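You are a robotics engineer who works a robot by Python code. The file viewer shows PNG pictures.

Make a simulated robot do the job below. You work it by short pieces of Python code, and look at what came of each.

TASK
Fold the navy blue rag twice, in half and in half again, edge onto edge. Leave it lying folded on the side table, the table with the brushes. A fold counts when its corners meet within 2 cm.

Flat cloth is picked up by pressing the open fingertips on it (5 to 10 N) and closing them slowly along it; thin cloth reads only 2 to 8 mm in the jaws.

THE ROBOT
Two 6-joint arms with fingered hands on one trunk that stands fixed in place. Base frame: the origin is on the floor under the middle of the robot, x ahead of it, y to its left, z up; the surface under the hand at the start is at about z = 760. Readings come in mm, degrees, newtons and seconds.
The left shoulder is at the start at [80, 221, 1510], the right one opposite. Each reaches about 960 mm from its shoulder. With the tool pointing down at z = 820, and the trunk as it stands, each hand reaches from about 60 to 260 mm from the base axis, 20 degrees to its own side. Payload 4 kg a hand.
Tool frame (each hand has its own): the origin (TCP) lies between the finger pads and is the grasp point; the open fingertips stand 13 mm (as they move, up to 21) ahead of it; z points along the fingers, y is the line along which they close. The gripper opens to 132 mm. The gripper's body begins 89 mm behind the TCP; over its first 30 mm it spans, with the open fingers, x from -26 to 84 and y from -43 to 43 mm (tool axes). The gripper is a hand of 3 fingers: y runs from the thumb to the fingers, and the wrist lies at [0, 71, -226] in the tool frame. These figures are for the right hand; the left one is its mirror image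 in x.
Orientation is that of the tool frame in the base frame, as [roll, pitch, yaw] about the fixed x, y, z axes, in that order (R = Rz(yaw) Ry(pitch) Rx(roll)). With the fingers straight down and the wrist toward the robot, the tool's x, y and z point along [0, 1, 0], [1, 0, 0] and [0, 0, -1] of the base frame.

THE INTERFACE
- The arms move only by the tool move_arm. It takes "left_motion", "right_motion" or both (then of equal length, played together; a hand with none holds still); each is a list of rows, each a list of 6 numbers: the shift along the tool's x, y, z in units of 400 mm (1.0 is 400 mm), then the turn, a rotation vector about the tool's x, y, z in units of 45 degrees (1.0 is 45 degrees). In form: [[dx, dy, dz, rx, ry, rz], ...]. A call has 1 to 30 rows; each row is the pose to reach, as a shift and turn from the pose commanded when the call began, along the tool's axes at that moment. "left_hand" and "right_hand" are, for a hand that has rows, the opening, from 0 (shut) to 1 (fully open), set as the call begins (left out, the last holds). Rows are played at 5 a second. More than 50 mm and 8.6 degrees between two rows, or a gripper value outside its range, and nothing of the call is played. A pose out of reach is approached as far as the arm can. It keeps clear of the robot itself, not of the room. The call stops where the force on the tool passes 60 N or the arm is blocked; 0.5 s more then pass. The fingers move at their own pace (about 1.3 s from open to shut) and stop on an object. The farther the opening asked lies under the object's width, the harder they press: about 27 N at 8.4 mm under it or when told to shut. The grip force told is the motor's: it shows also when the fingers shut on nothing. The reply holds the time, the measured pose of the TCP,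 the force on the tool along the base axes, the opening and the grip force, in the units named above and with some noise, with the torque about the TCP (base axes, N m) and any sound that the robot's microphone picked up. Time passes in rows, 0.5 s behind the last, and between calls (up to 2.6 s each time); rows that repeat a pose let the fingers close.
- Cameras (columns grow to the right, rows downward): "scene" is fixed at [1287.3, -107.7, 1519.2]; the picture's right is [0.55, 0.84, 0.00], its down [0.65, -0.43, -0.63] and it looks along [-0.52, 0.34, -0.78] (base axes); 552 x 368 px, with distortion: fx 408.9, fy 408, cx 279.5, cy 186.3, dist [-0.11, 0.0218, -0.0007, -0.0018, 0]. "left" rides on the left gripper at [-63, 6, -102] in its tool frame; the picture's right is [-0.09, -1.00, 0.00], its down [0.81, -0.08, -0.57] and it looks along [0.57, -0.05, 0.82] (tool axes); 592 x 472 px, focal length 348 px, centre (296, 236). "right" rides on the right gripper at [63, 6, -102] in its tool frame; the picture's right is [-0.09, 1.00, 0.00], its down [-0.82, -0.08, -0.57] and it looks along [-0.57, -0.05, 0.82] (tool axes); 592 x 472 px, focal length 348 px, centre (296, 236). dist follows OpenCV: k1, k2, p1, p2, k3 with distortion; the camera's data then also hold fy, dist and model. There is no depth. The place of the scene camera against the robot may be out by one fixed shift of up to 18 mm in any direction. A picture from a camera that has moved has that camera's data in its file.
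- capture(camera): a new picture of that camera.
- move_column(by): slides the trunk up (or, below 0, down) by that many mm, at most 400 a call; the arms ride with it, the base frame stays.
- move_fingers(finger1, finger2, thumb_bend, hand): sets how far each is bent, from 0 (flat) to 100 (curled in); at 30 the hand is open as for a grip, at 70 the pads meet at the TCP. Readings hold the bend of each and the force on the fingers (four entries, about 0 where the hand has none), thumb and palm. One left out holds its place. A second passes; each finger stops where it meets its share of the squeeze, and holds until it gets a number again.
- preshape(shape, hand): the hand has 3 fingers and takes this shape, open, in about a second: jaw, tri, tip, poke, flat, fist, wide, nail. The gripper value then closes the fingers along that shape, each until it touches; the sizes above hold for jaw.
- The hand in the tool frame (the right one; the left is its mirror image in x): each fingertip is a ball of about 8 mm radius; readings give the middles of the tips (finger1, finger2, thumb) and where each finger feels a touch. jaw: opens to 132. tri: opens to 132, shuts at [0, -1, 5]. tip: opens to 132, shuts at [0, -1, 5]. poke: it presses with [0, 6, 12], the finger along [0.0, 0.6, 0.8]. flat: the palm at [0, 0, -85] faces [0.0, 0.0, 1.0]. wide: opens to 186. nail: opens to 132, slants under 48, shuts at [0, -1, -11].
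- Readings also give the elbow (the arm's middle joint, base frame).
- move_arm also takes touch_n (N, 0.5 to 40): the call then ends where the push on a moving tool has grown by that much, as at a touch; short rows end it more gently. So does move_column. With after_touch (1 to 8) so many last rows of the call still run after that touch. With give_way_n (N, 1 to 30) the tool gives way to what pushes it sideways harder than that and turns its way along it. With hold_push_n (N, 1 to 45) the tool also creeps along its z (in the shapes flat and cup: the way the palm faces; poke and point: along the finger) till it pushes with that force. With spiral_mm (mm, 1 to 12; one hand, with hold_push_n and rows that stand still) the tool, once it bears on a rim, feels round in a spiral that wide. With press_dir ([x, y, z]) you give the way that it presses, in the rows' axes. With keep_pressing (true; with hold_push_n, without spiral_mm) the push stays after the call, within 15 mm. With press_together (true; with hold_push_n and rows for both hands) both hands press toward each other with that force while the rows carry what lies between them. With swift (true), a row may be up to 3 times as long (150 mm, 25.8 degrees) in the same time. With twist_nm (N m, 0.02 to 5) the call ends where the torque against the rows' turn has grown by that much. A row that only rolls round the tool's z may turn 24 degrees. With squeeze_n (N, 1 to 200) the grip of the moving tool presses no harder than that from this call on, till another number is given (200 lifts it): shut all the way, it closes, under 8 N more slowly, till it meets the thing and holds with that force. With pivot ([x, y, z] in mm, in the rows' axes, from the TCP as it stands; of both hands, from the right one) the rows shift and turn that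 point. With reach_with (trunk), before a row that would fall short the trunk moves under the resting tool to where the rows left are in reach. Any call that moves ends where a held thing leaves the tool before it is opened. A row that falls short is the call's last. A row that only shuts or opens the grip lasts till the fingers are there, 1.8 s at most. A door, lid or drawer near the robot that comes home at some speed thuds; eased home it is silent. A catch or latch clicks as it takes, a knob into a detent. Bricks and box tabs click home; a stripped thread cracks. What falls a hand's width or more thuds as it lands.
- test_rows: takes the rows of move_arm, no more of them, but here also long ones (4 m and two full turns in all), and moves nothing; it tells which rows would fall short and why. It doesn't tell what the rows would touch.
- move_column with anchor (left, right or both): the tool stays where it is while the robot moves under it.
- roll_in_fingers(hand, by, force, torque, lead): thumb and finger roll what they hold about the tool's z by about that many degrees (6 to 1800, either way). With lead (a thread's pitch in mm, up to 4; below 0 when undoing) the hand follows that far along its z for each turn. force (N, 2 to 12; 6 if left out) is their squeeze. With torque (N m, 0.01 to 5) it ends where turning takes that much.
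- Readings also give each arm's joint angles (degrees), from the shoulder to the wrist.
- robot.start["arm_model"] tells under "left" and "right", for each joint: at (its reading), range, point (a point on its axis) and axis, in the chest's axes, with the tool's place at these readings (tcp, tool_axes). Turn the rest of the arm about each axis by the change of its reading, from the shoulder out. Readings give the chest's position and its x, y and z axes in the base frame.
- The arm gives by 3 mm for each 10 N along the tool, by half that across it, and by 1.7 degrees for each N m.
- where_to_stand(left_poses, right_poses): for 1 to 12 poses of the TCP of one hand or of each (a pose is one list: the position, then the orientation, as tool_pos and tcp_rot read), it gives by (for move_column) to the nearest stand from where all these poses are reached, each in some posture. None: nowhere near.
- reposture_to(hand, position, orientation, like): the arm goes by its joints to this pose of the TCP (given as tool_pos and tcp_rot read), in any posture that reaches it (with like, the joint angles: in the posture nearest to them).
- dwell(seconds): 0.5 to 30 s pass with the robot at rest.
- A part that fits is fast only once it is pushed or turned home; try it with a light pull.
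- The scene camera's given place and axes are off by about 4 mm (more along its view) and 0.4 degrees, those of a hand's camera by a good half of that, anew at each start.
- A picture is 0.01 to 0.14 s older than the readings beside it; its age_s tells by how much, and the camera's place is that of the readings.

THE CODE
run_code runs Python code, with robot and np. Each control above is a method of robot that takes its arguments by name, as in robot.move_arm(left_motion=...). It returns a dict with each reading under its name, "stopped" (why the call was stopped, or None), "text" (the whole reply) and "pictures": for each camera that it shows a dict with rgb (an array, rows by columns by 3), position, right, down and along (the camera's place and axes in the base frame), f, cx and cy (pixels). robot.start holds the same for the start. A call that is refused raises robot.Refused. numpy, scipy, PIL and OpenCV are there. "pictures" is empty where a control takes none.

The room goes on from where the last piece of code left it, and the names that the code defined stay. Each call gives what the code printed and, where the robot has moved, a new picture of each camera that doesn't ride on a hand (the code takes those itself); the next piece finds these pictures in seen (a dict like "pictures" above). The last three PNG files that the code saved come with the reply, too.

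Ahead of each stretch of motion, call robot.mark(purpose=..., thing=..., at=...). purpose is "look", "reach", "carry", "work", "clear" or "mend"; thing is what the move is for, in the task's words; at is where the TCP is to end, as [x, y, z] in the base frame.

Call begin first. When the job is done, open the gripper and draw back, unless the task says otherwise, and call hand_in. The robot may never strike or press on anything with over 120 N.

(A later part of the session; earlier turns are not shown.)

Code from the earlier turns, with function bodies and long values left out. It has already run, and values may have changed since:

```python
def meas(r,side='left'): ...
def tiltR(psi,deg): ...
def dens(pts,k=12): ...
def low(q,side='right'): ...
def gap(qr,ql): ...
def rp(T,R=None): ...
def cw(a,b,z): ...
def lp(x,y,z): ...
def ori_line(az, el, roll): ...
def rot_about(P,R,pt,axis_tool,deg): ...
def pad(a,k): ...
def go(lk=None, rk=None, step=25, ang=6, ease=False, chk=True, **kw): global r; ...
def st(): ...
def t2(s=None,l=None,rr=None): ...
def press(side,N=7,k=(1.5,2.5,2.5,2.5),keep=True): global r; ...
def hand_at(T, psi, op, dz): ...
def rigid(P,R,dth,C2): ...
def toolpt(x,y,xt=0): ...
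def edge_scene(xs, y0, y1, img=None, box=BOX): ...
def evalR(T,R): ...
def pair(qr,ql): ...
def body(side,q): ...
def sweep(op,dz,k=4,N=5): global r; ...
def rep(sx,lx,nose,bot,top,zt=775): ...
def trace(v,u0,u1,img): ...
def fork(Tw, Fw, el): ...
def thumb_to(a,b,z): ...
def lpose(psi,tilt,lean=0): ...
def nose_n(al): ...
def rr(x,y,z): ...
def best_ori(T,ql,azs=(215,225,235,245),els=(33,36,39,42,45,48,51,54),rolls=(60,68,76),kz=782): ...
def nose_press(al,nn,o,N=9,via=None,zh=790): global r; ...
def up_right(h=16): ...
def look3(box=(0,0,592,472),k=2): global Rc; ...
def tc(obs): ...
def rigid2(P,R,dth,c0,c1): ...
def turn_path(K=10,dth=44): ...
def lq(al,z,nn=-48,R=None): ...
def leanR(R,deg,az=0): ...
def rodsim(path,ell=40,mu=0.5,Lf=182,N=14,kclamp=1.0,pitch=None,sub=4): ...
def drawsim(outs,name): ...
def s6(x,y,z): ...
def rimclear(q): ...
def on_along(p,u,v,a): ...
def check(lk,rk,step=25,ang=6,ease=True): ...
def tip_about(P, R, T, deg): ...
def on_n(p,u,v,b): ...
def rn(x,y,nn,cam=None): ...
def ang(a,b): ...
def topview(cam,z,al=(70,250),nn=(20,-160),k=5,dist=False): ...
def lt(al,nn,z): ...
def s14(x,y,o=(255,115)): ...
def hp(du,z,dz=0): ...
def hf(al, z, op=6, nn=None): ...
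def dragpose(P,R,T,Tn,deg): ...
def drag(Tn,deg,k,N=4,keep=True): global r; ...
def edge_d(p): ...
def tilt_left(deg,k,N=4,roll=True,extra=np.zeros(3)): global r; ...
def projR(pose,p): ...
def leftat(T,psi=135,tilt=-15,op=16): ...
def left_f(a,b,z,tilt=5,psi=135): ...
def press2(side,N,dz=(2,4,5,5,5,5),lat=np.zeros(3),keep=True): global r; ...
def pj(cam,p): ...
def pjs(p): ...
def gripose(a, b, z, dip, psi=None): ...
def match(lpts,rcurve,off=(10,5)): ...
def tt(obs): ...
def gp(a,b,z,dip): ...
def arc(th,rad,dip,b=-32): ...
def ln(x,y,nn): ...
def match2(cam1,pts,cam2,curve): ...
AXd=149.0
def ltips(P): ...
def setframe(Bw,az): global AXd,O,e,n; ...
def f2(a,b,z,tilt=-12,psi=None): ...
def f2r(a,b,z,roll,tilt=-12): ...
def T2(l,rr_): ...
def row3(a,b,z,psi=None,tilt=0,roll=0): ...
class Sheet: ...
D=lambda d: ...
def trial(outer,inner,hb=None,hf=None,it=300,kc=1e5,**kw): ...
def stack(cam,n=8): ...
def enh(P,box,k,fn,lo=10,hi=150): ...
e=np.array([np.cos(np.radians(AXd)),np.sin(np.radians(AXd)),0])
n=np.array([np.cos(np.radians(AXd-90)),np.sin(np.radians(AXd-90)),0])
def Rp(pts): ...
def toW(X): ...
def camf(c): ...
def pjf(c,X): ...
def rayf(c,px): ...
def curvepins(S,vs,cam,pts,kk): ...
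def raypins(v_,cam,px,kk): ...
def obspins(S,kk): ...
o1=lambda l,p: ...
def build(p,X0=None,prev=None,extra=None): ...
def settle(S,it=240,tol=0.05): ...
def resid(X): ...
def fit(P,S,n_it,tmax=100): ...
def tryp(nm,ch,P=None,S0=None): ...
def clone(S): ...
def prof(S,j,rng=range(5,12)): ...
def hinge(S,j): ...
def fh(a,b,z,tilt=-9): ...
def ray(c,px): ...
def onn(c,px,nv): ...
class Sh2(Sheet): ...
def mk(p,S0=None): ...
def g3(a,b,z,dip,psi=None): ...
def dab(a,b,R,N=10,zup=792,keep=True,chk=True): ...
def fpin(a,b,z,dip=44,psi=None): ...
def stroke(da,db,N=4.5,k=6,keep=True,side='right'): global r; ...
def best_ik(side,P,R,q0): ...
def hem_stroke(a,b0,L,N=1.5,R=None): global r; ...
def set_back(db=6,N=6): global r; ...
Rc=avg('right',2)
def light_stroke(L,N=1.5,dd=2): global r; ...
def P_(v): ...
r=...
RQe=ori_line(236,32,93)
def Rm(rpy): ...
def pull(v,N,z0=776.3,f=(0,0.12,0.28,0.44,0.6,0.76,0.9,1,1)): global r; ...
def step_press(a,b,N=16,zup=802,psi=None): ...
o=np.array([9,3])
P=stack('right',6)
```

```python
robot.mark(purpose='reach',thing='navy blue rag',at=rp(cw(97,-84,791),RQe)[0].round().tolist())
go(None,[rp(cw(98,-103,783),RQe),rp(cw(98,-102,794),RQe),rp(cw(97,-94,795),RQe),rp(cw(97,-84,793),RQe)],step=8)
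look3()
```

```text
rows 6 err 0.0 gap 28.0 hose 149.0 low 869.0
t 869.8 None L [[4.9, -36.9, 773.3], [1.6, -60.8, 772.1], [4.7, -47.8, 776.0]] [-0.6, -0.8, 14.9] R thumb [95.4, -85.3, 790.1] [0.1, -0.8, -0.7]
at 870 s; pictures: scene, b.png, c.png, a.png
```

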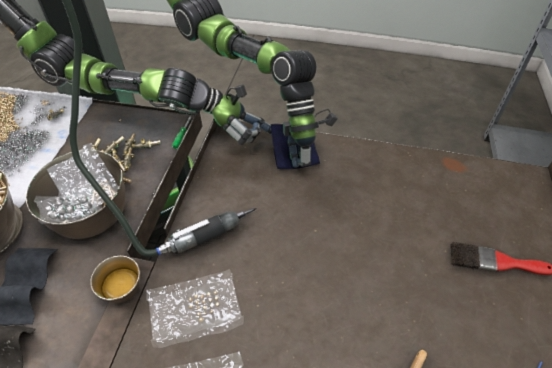

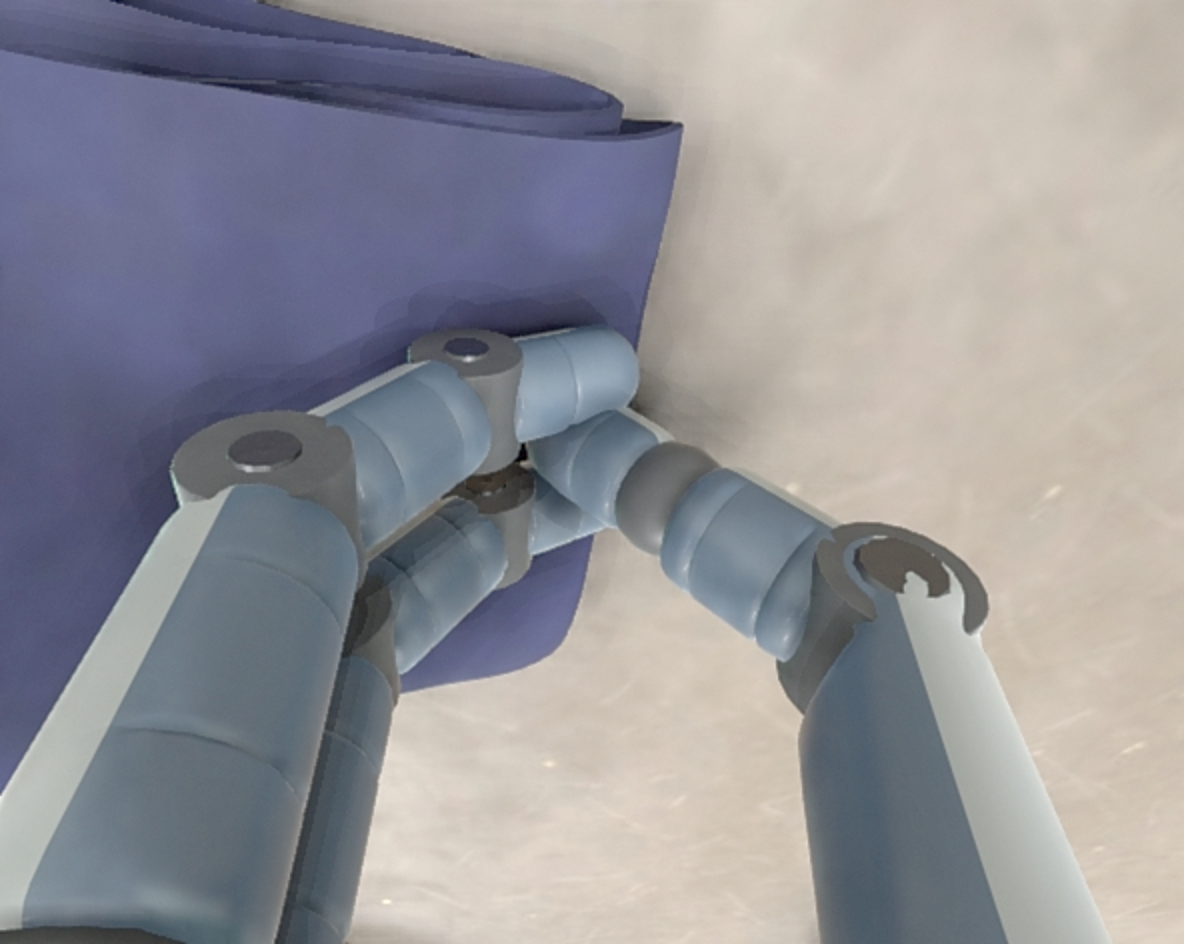

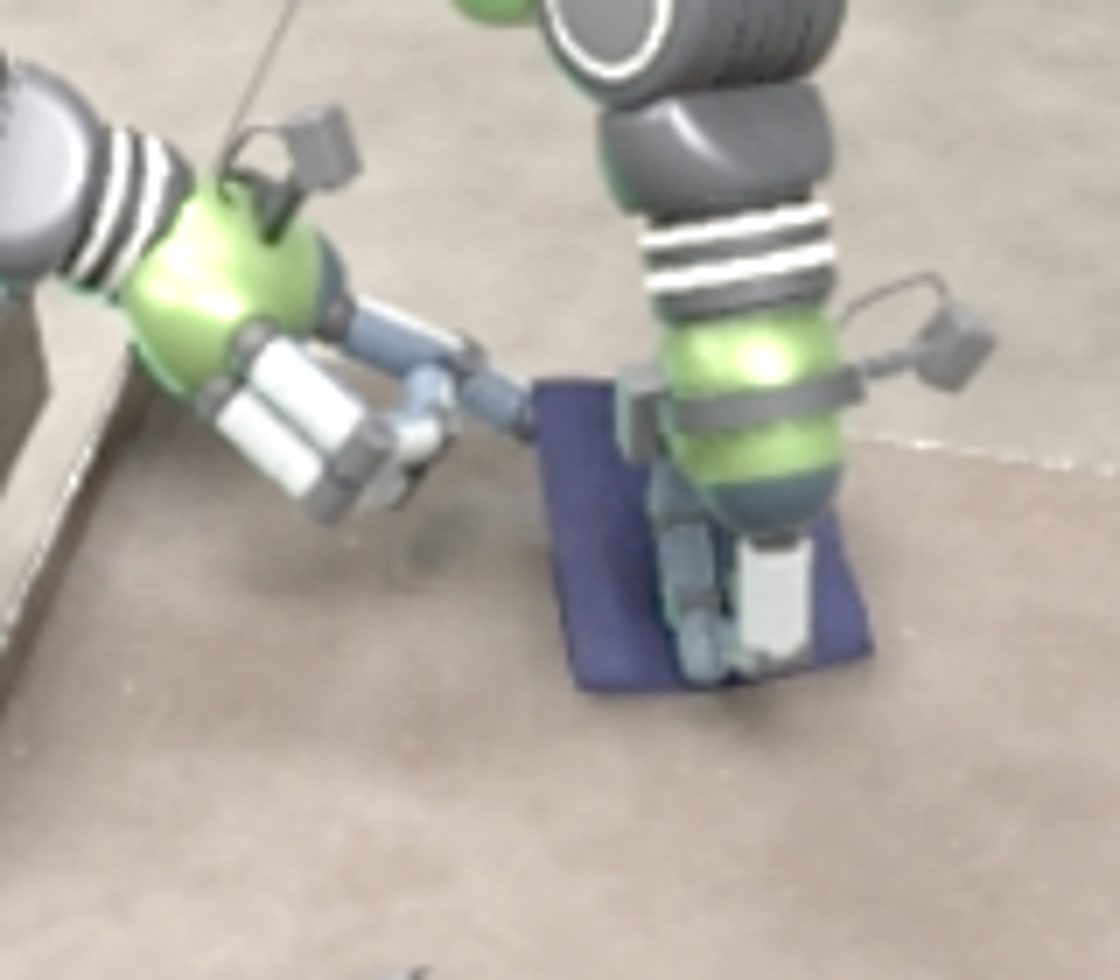

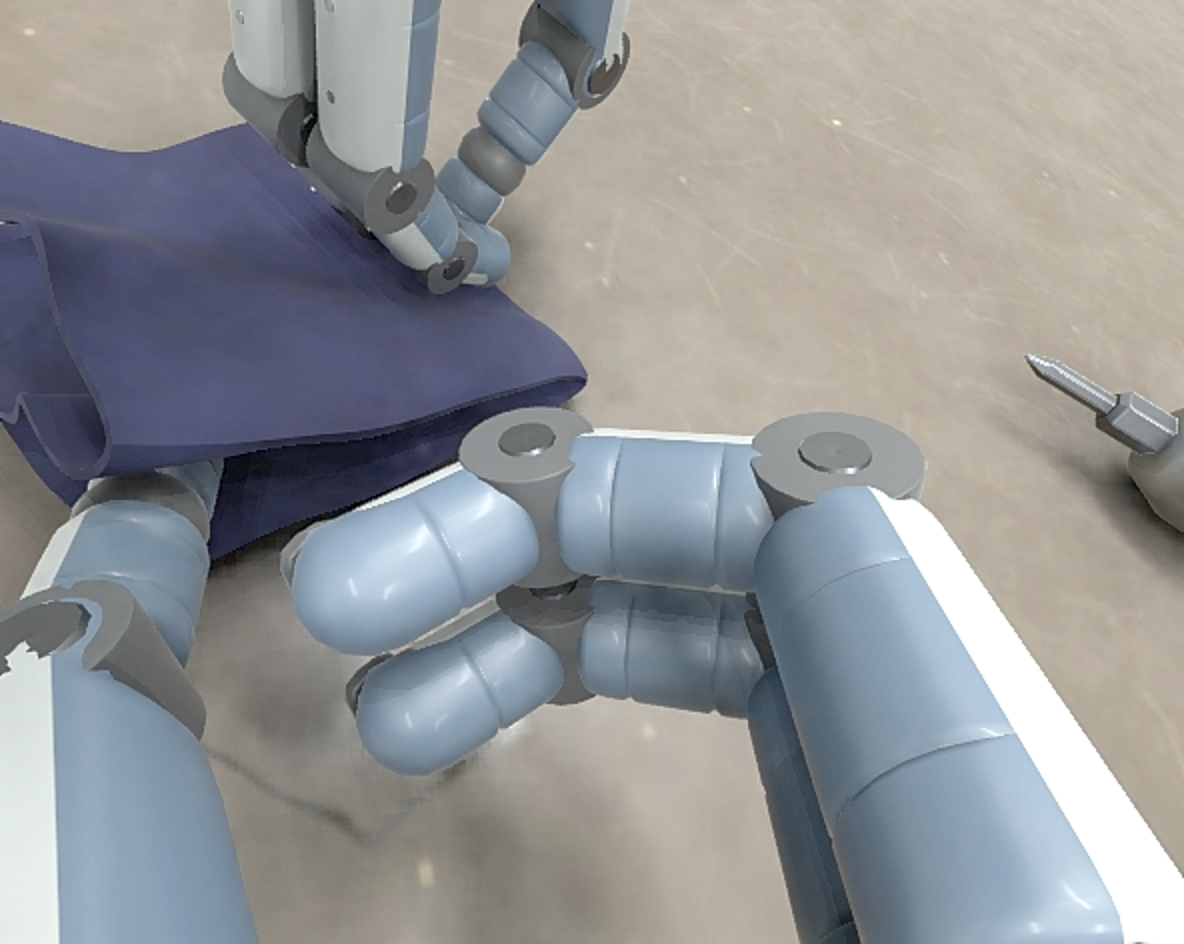

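```python
robot.mark(purpose='work',thing='navy blue rag',at=rp(cw(97,-95,772),RQe)[0].round().tolist())
press2('right',4,dz=(6,11,15,17,17),lat=-2*n)
pull(-9*n+1*e,4,z0=775,f=(0.2,0.5,0.8,1,1))
look3()
```

```text
t 871.3 None L [[4.9, -36.9, 773.4], [1.5, -60.8, 772.0], [4.7, -47.8, 776.0]] [-0.6, 0.0, 15.3] R thumb [96.1, -84.5, 772.7] [0.1, -0.5, 5.4]
t 872.6 None L [[4.9, -36.9, 773.3], [1.5, -60.9, 771.9], [5.6, -48.8, 776.2]] [-1.7, 0.6, 16.8] R thumb [98.1, -94.1, 773.1] [0.4, 1.2, 3.8]
at 873 s; pictures: scene, b.png, c.png, a.png
```

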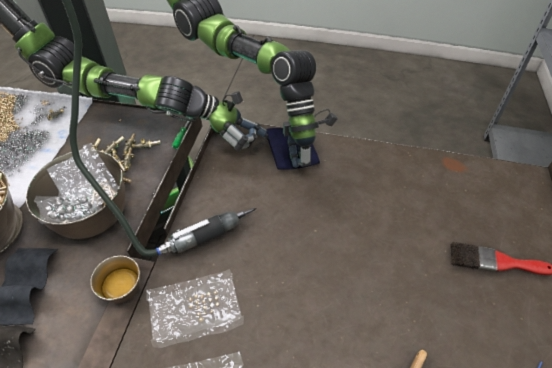

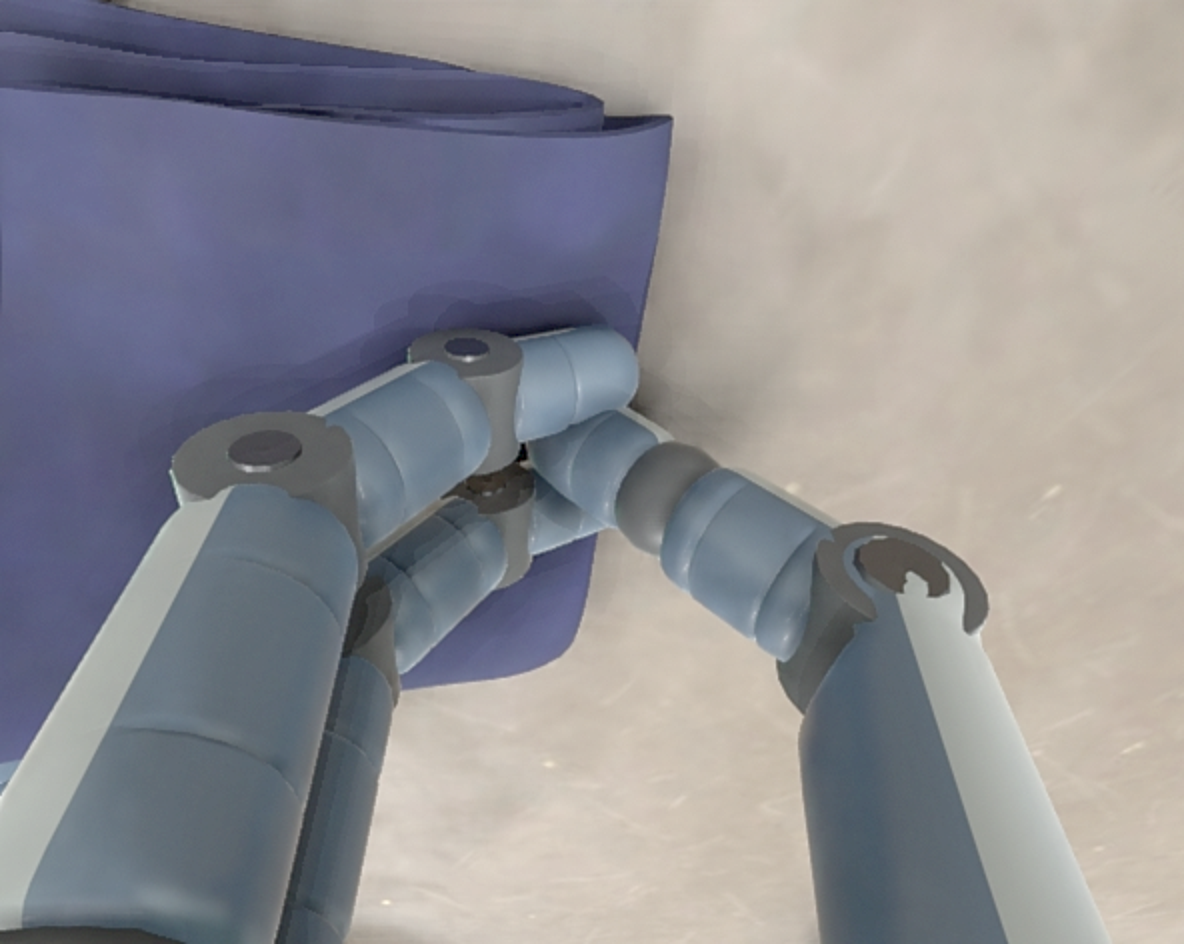

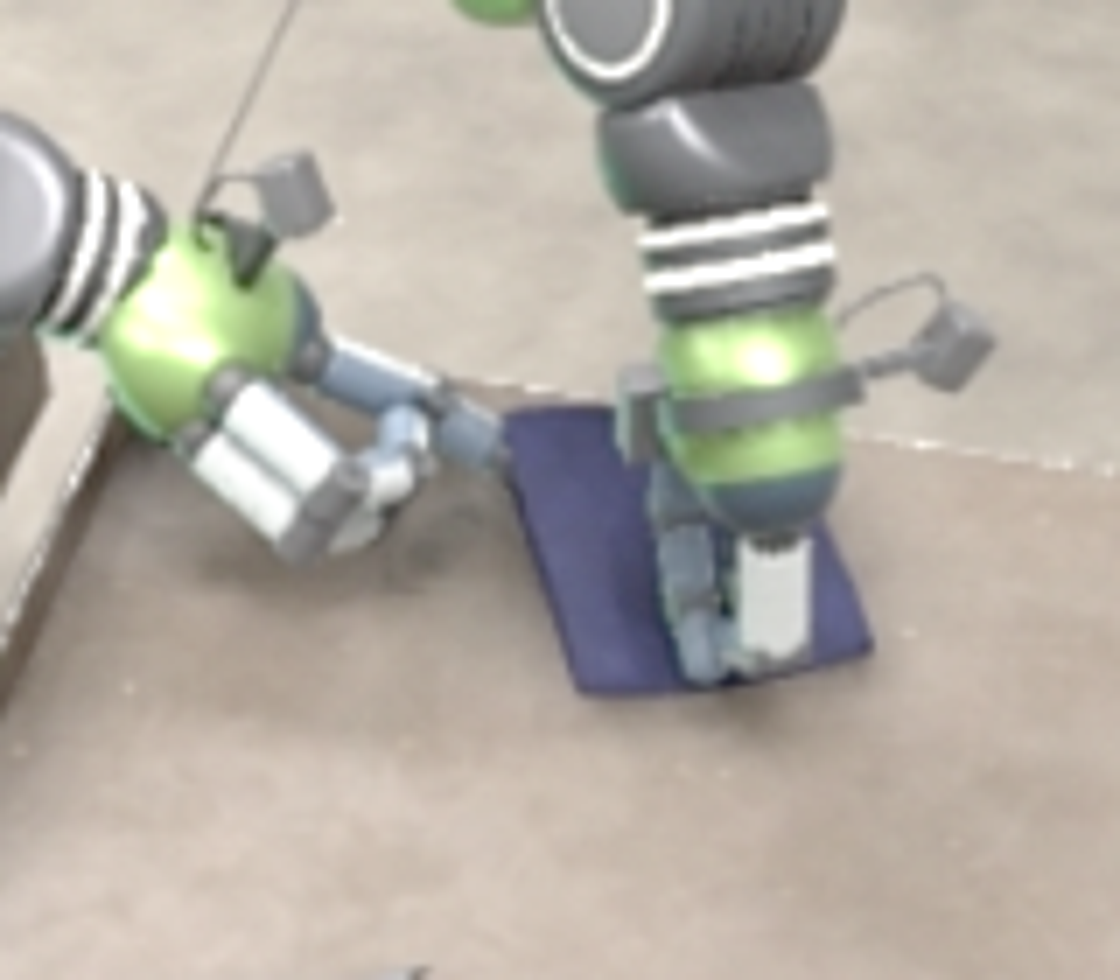

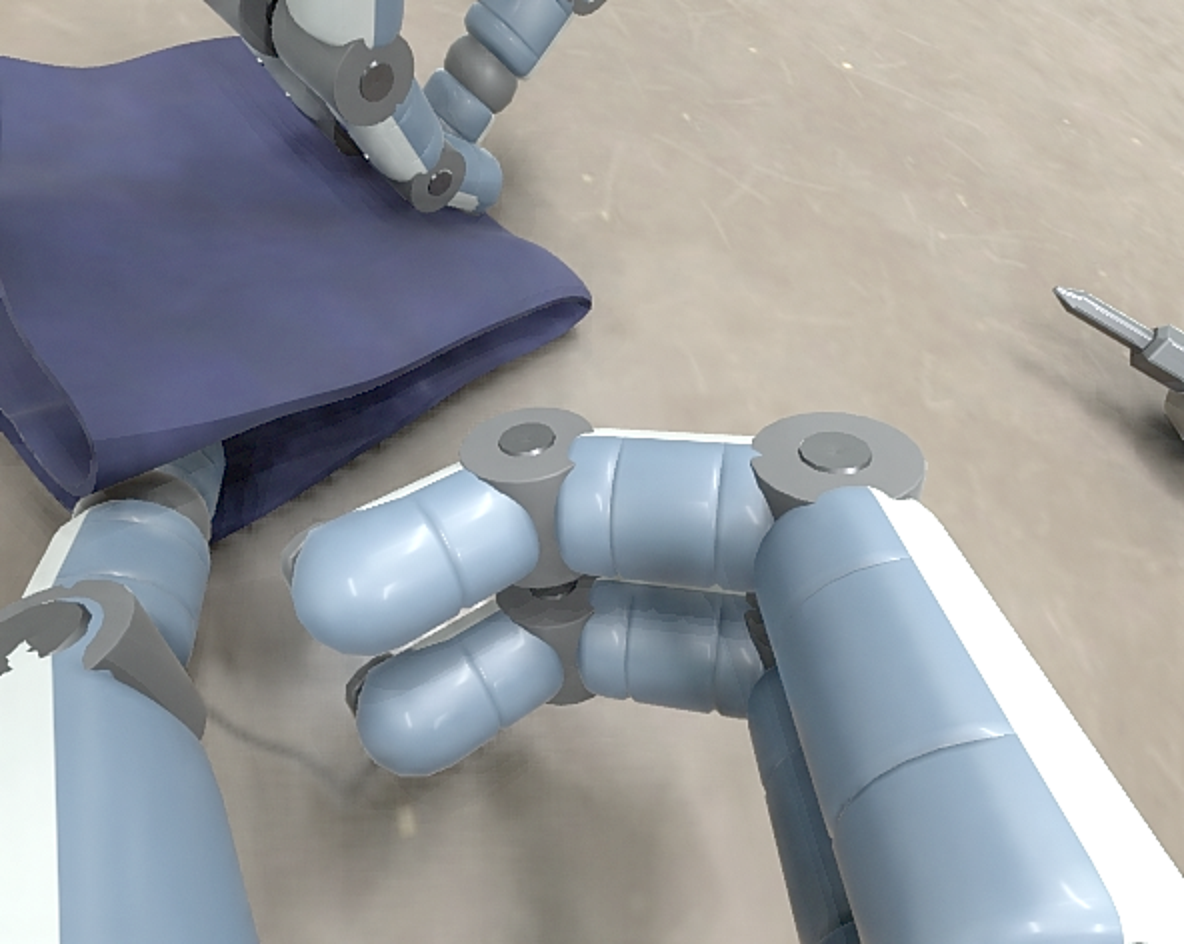

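```python
FC70=np.array([0,8,5.])
def f70(a,b,z,tilt=-10,psi=None):
    R=tiltR(AXd if psi is None else psi,tilt); return (cw(a,b,z)-R@FC70,R)
P,R=meas(r,'left')
lk=[(P+np.array([0,0,26.]),R),f70(26,-68,818,-5),f70(47,-86,822)]
robot.mark(purpose='reach',thing='navy blue rag',at=f70(47,-86,822)[0].round().tolist())
go(lk,None,step=16)
r=robot.move_fingers(finger1=70,finger2=70,thumb_bend=46,hand='left'); st(); print(r['left_fingertips'],r['left_bend'])
look3()
```

```text
rows 6 err 0.0 gap 26.0 hose 159.0 low 872.0
t 874.4 None L [[42.3, -76.4, 816.1], [39.0, -100.3, 816.3], [42.3, -88.0, 819.2]] [1.0, -0.1, 0.7] R thumb [95.2, -93.3, 773.6] [-0.7, 0.8, 3.7]
t 875.9 None L [[48.8, -75.1, 813.1], [47.6, -99.8, 813.1], [-6.9, -88.4, 823.2]] [0.6, 0.6, -0.3] R thumb [95.3, -93.3, 773.5] [0.5, 0.4, 3.5]
[[-12.8, 8.2, 4.9], [11.9, 7.0, 5.4], [0.3, -48.4, 4.1]] [70.0, 70.0, 46.0]
at 876 s; pictures: scene, b.png, c.png, a.png
```

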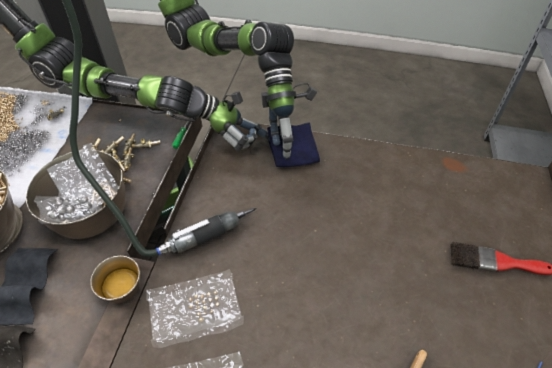

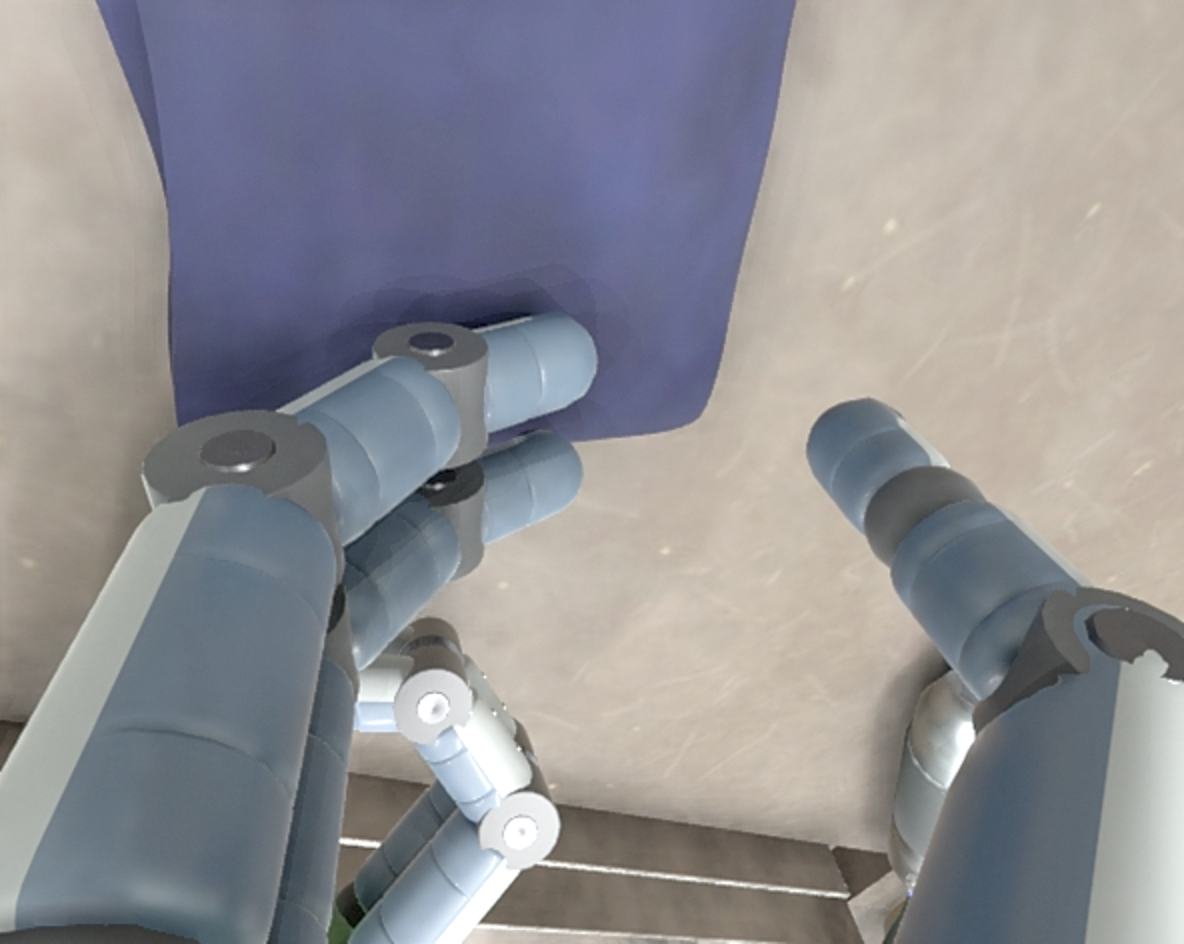

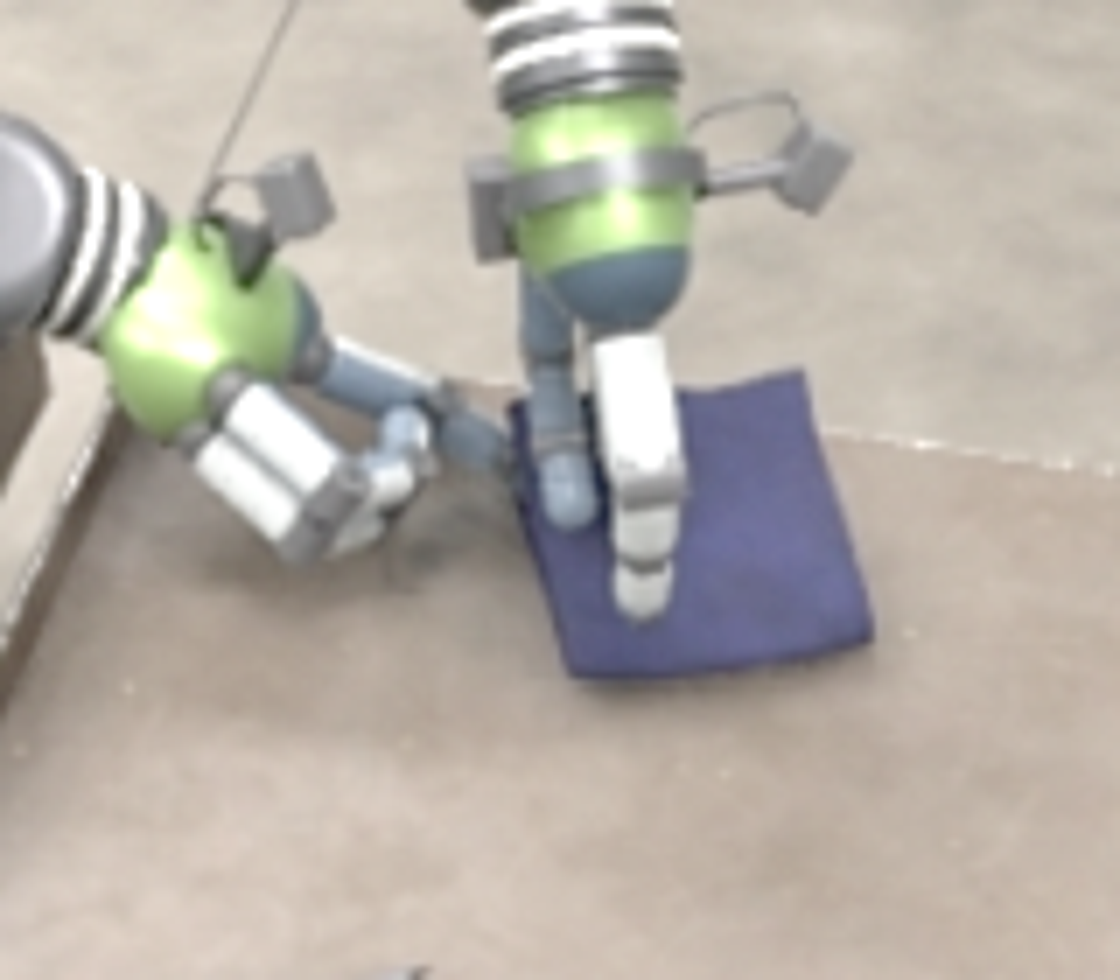

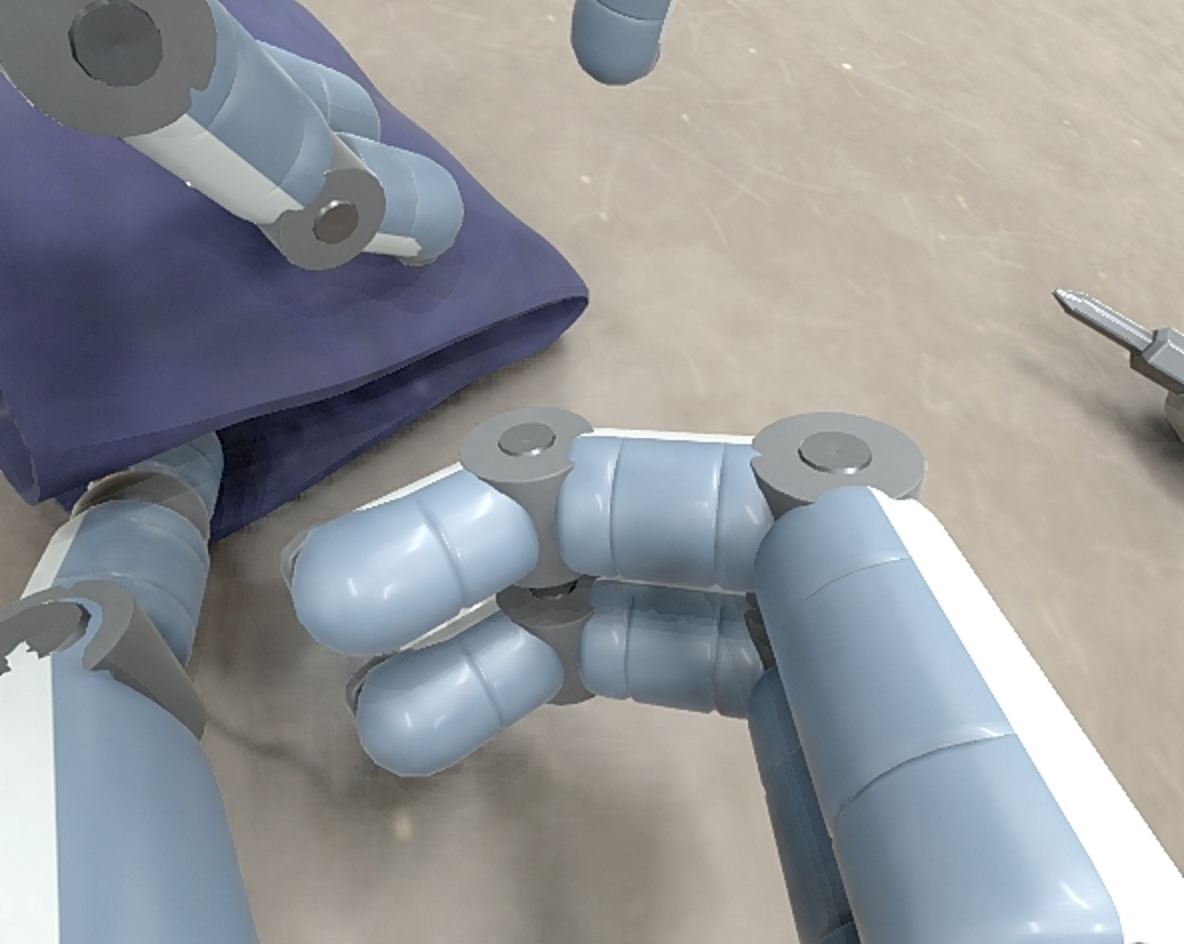

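```python
print('J',t2(s=(572,676),rr=(587+9,297+3)), T2((703,415),(587,297)))
match([(660,430),(600,438),(545,444)],[(35,500),(110,460),(200,428),(300,400),(400,368),(480,332),(540,305),(587,297)],off=o)
print('NR',t2(s=(508,408),rr=(35+9,500+3)))
print('base hem',[rr(x+9,y+3,764).tolist() for x,y in ((215,542),(330,478),(430,412),(520,362))])
print('nose',lp(795,2,768),lp(750,200,768),lp(715,385,768))
```

```text
J ([3.9, -107.0, 774.2], 0.5) ([5.2, -108.7, 778.3], [1.8, 1.8])
(660, 430) [  15.7 -110.4  784. ] 0.7
(600, 438) [  31.  -109.8  788. ] 1.0
(545, 444) [  43.9 -109.9  790. ] 0.4
NR ([116.5, -105.2, 798.2], 0.1)
base hem [[100.1, -107.4, 764.0], [76.3, -108.1, 764.0], [50.2, -106.7, 764.0], [24.1, -107.3, 764.0]]
nose [ -1.9 -24.6 768. ] [ -1.3 -60.9 768. ] [  -2.5 -107.1  768. ]
at 876 s; pictures: none, as the robot has not moved
```

```python
robot.mark(purpose='work',thing='navy blue rag',at=f70(49,-88,777,1)[0].round().tolist())
go([f70(49,-88,800,-4),f70(49,-88,783,1)],None,step=12)
press2('left',2,dz=(2,4,5,5,5))
look3()
```

```text
rows 3 err 0.0 gap 0.0 hose 158.0 low 872.0
NOT RUN [[  0.  10. 158. 872.]
 [  0.   4. 158. 872.]
 [  0.   0. 158. 872.]]
t 877.1 None L [[48.6, -73.9, 804.6], [47.5, -98.6, 804.6], [-7.1, -87.2, 814.7]] [-0.3, -0.3, 0.1] R thumb [95.3, -93.5, 773.6] [0.3, 0.7, 3.7]
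at 877 s; pictures: scene, b.png, c.png, a.png
```

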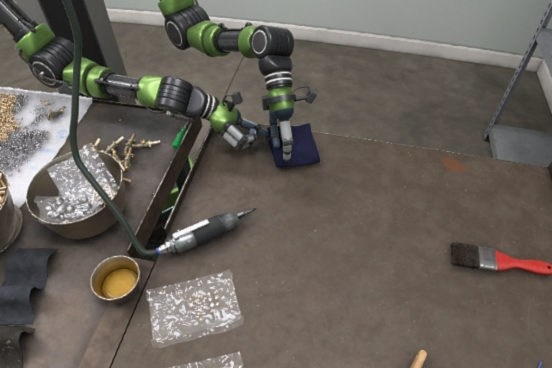

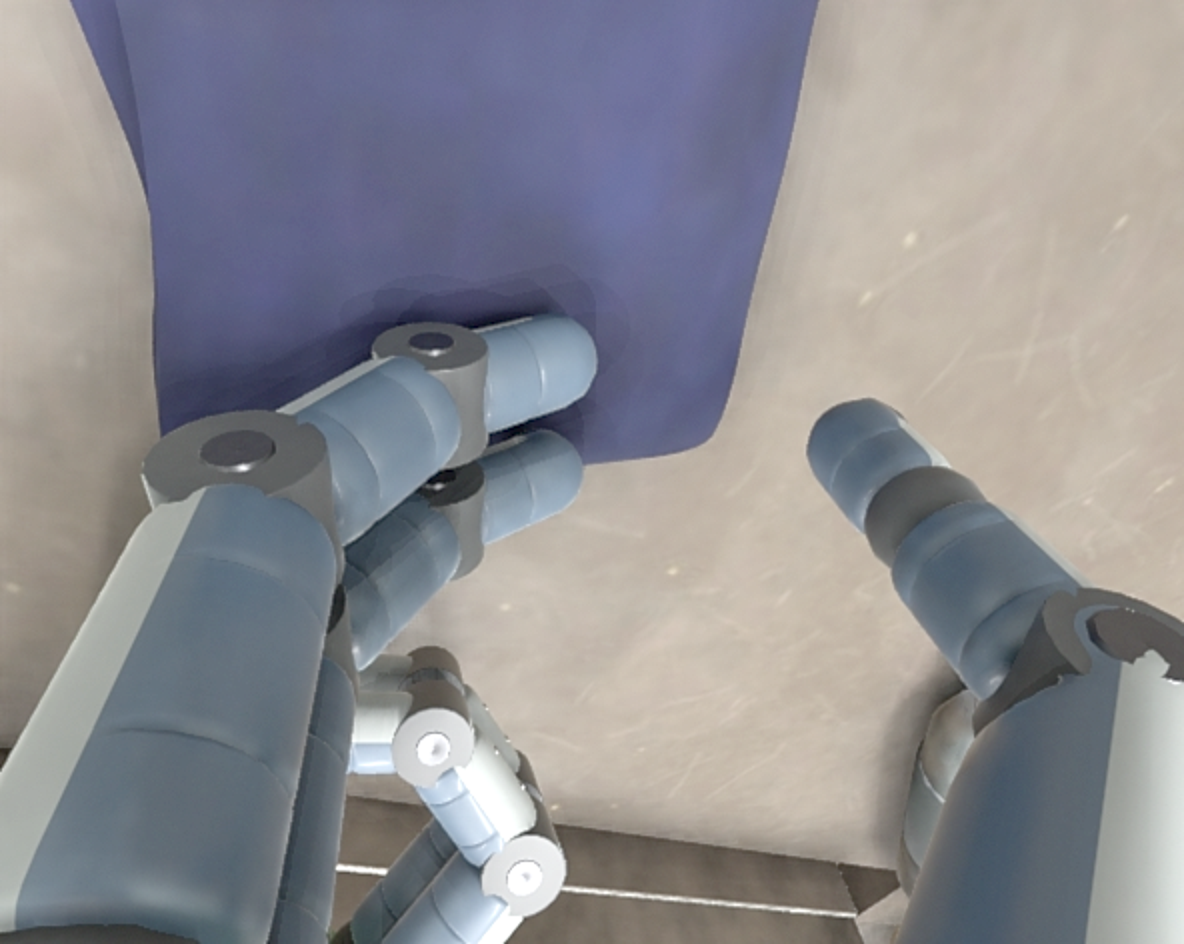

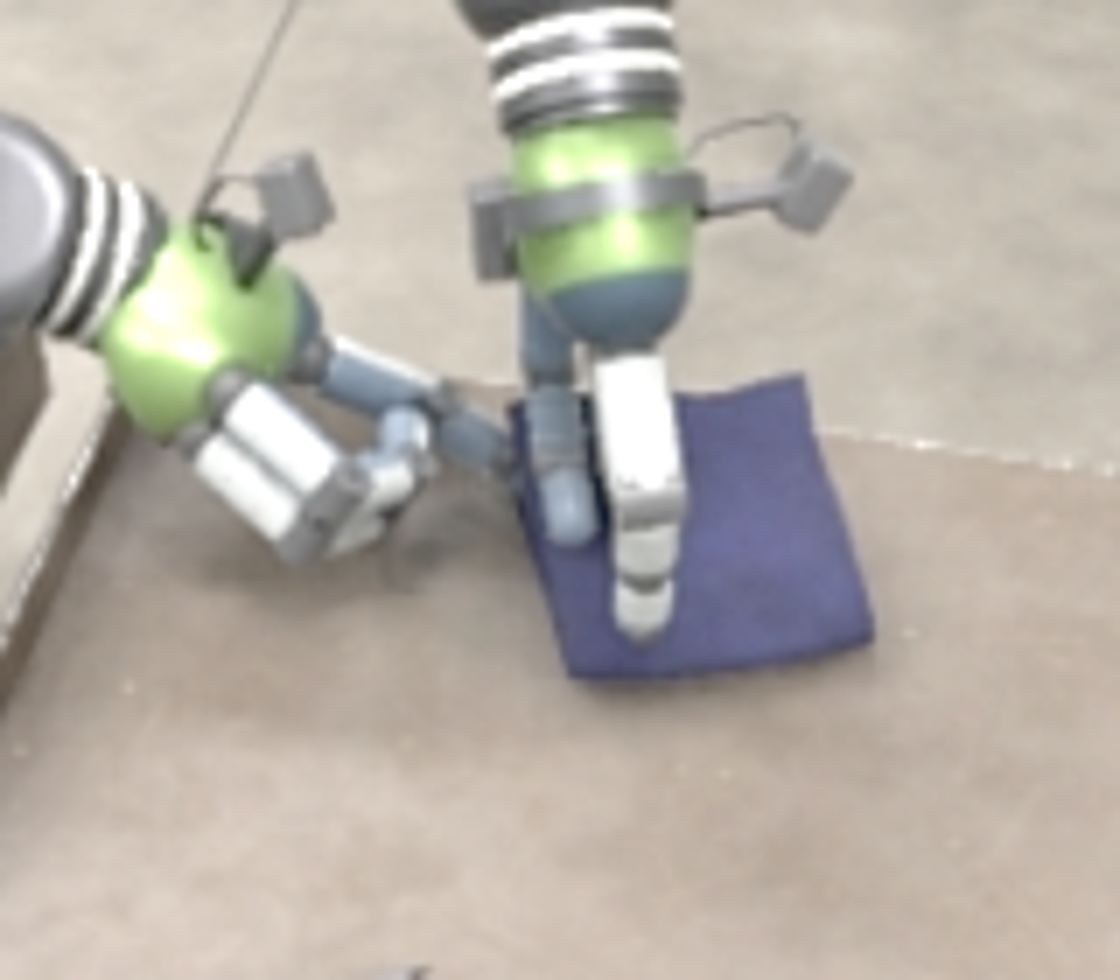

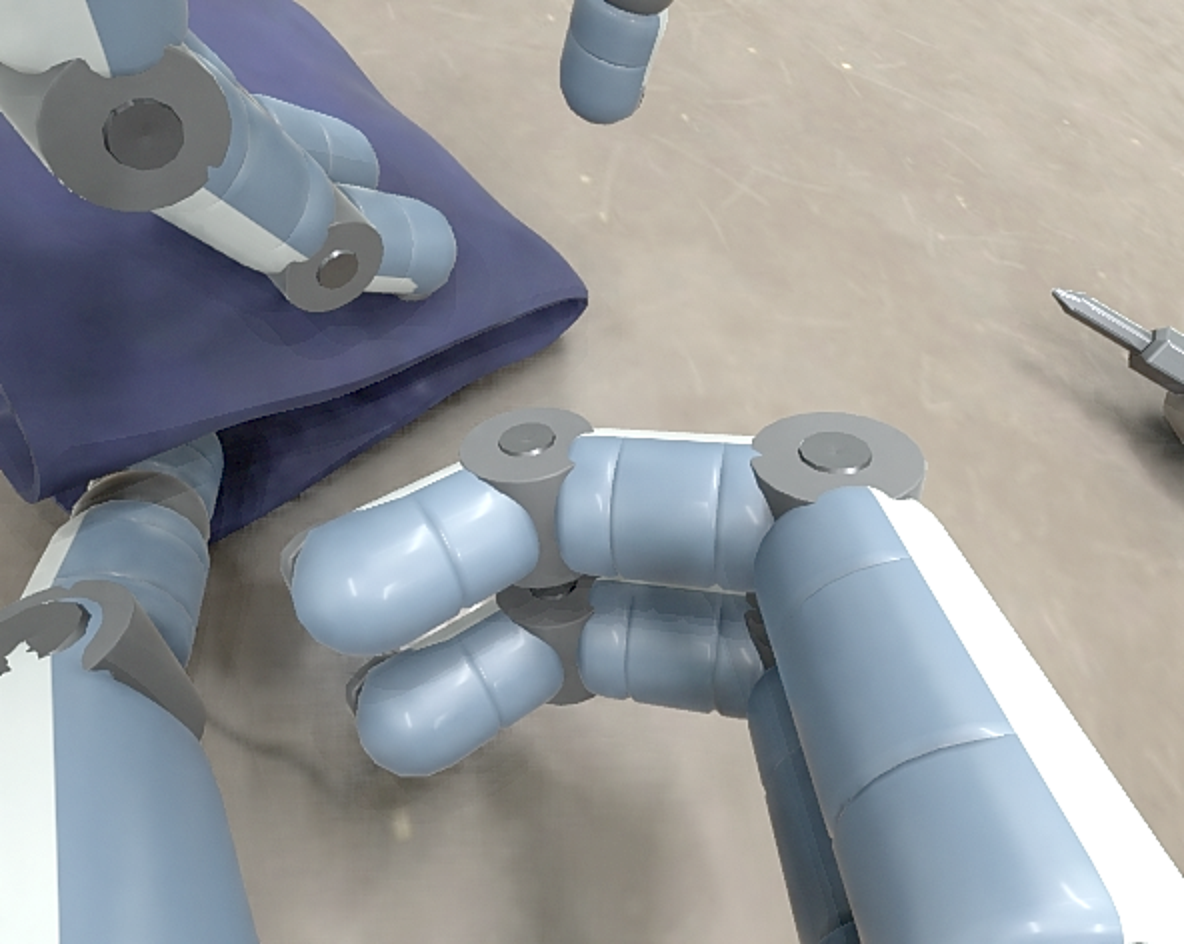

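```python
P,R=meas(r,'left')
for px in [(143,135),(338,268),(143,210),(325,311)]:
    p=onn(Rc,(px[0]+9,px[1]+3),-110); w=cw(*p); print(px,p,(R.T@(w-P)).round(1))
```

```text
(143, 135) [  90.  -110.   848.4] [ 24.   41.9 -44.6]
(338, 268) [  71.7 -110.   822.2] [ 23.6  28.  -15.8]
(143, 210) [  92.2 -110.   840.8] [ 23.9  45.3 -37.5]
(325, 311) [  74.2 -110.   815.1] [23.6 31.6 -9.2]
at 877 s; pictures: none, as the robot has not moved
```

```python
go([f70(49,-88,795,-3),f70(49,-88,783,2)],None,step=9,chk=False)
press2('left',2,dz=(2,4,5,5,5))
look3()
```

```text
t 878.2 None L [[49.2, -75.1, 781.6], [48.1, -99.8, 781.1], [-7.4, -88.5, 780.8]] [0.1, -0.5, 0.8] R thumb [95.3, -93.5, 773.7] [0.4, 0.1, 3.4]
t 879.5 None L [[48.5, -77.0, 777.9], [47.8, -100.8, 777.6], [-6.8, -89.4, 777.2]] [1.1, 1.1, 3.9] R thumb [95.4, -93.4, 773.6] [-1.1, 0.0, 4.3]
at 880 s; pictures: scene, b.png, c.png, a.png
```

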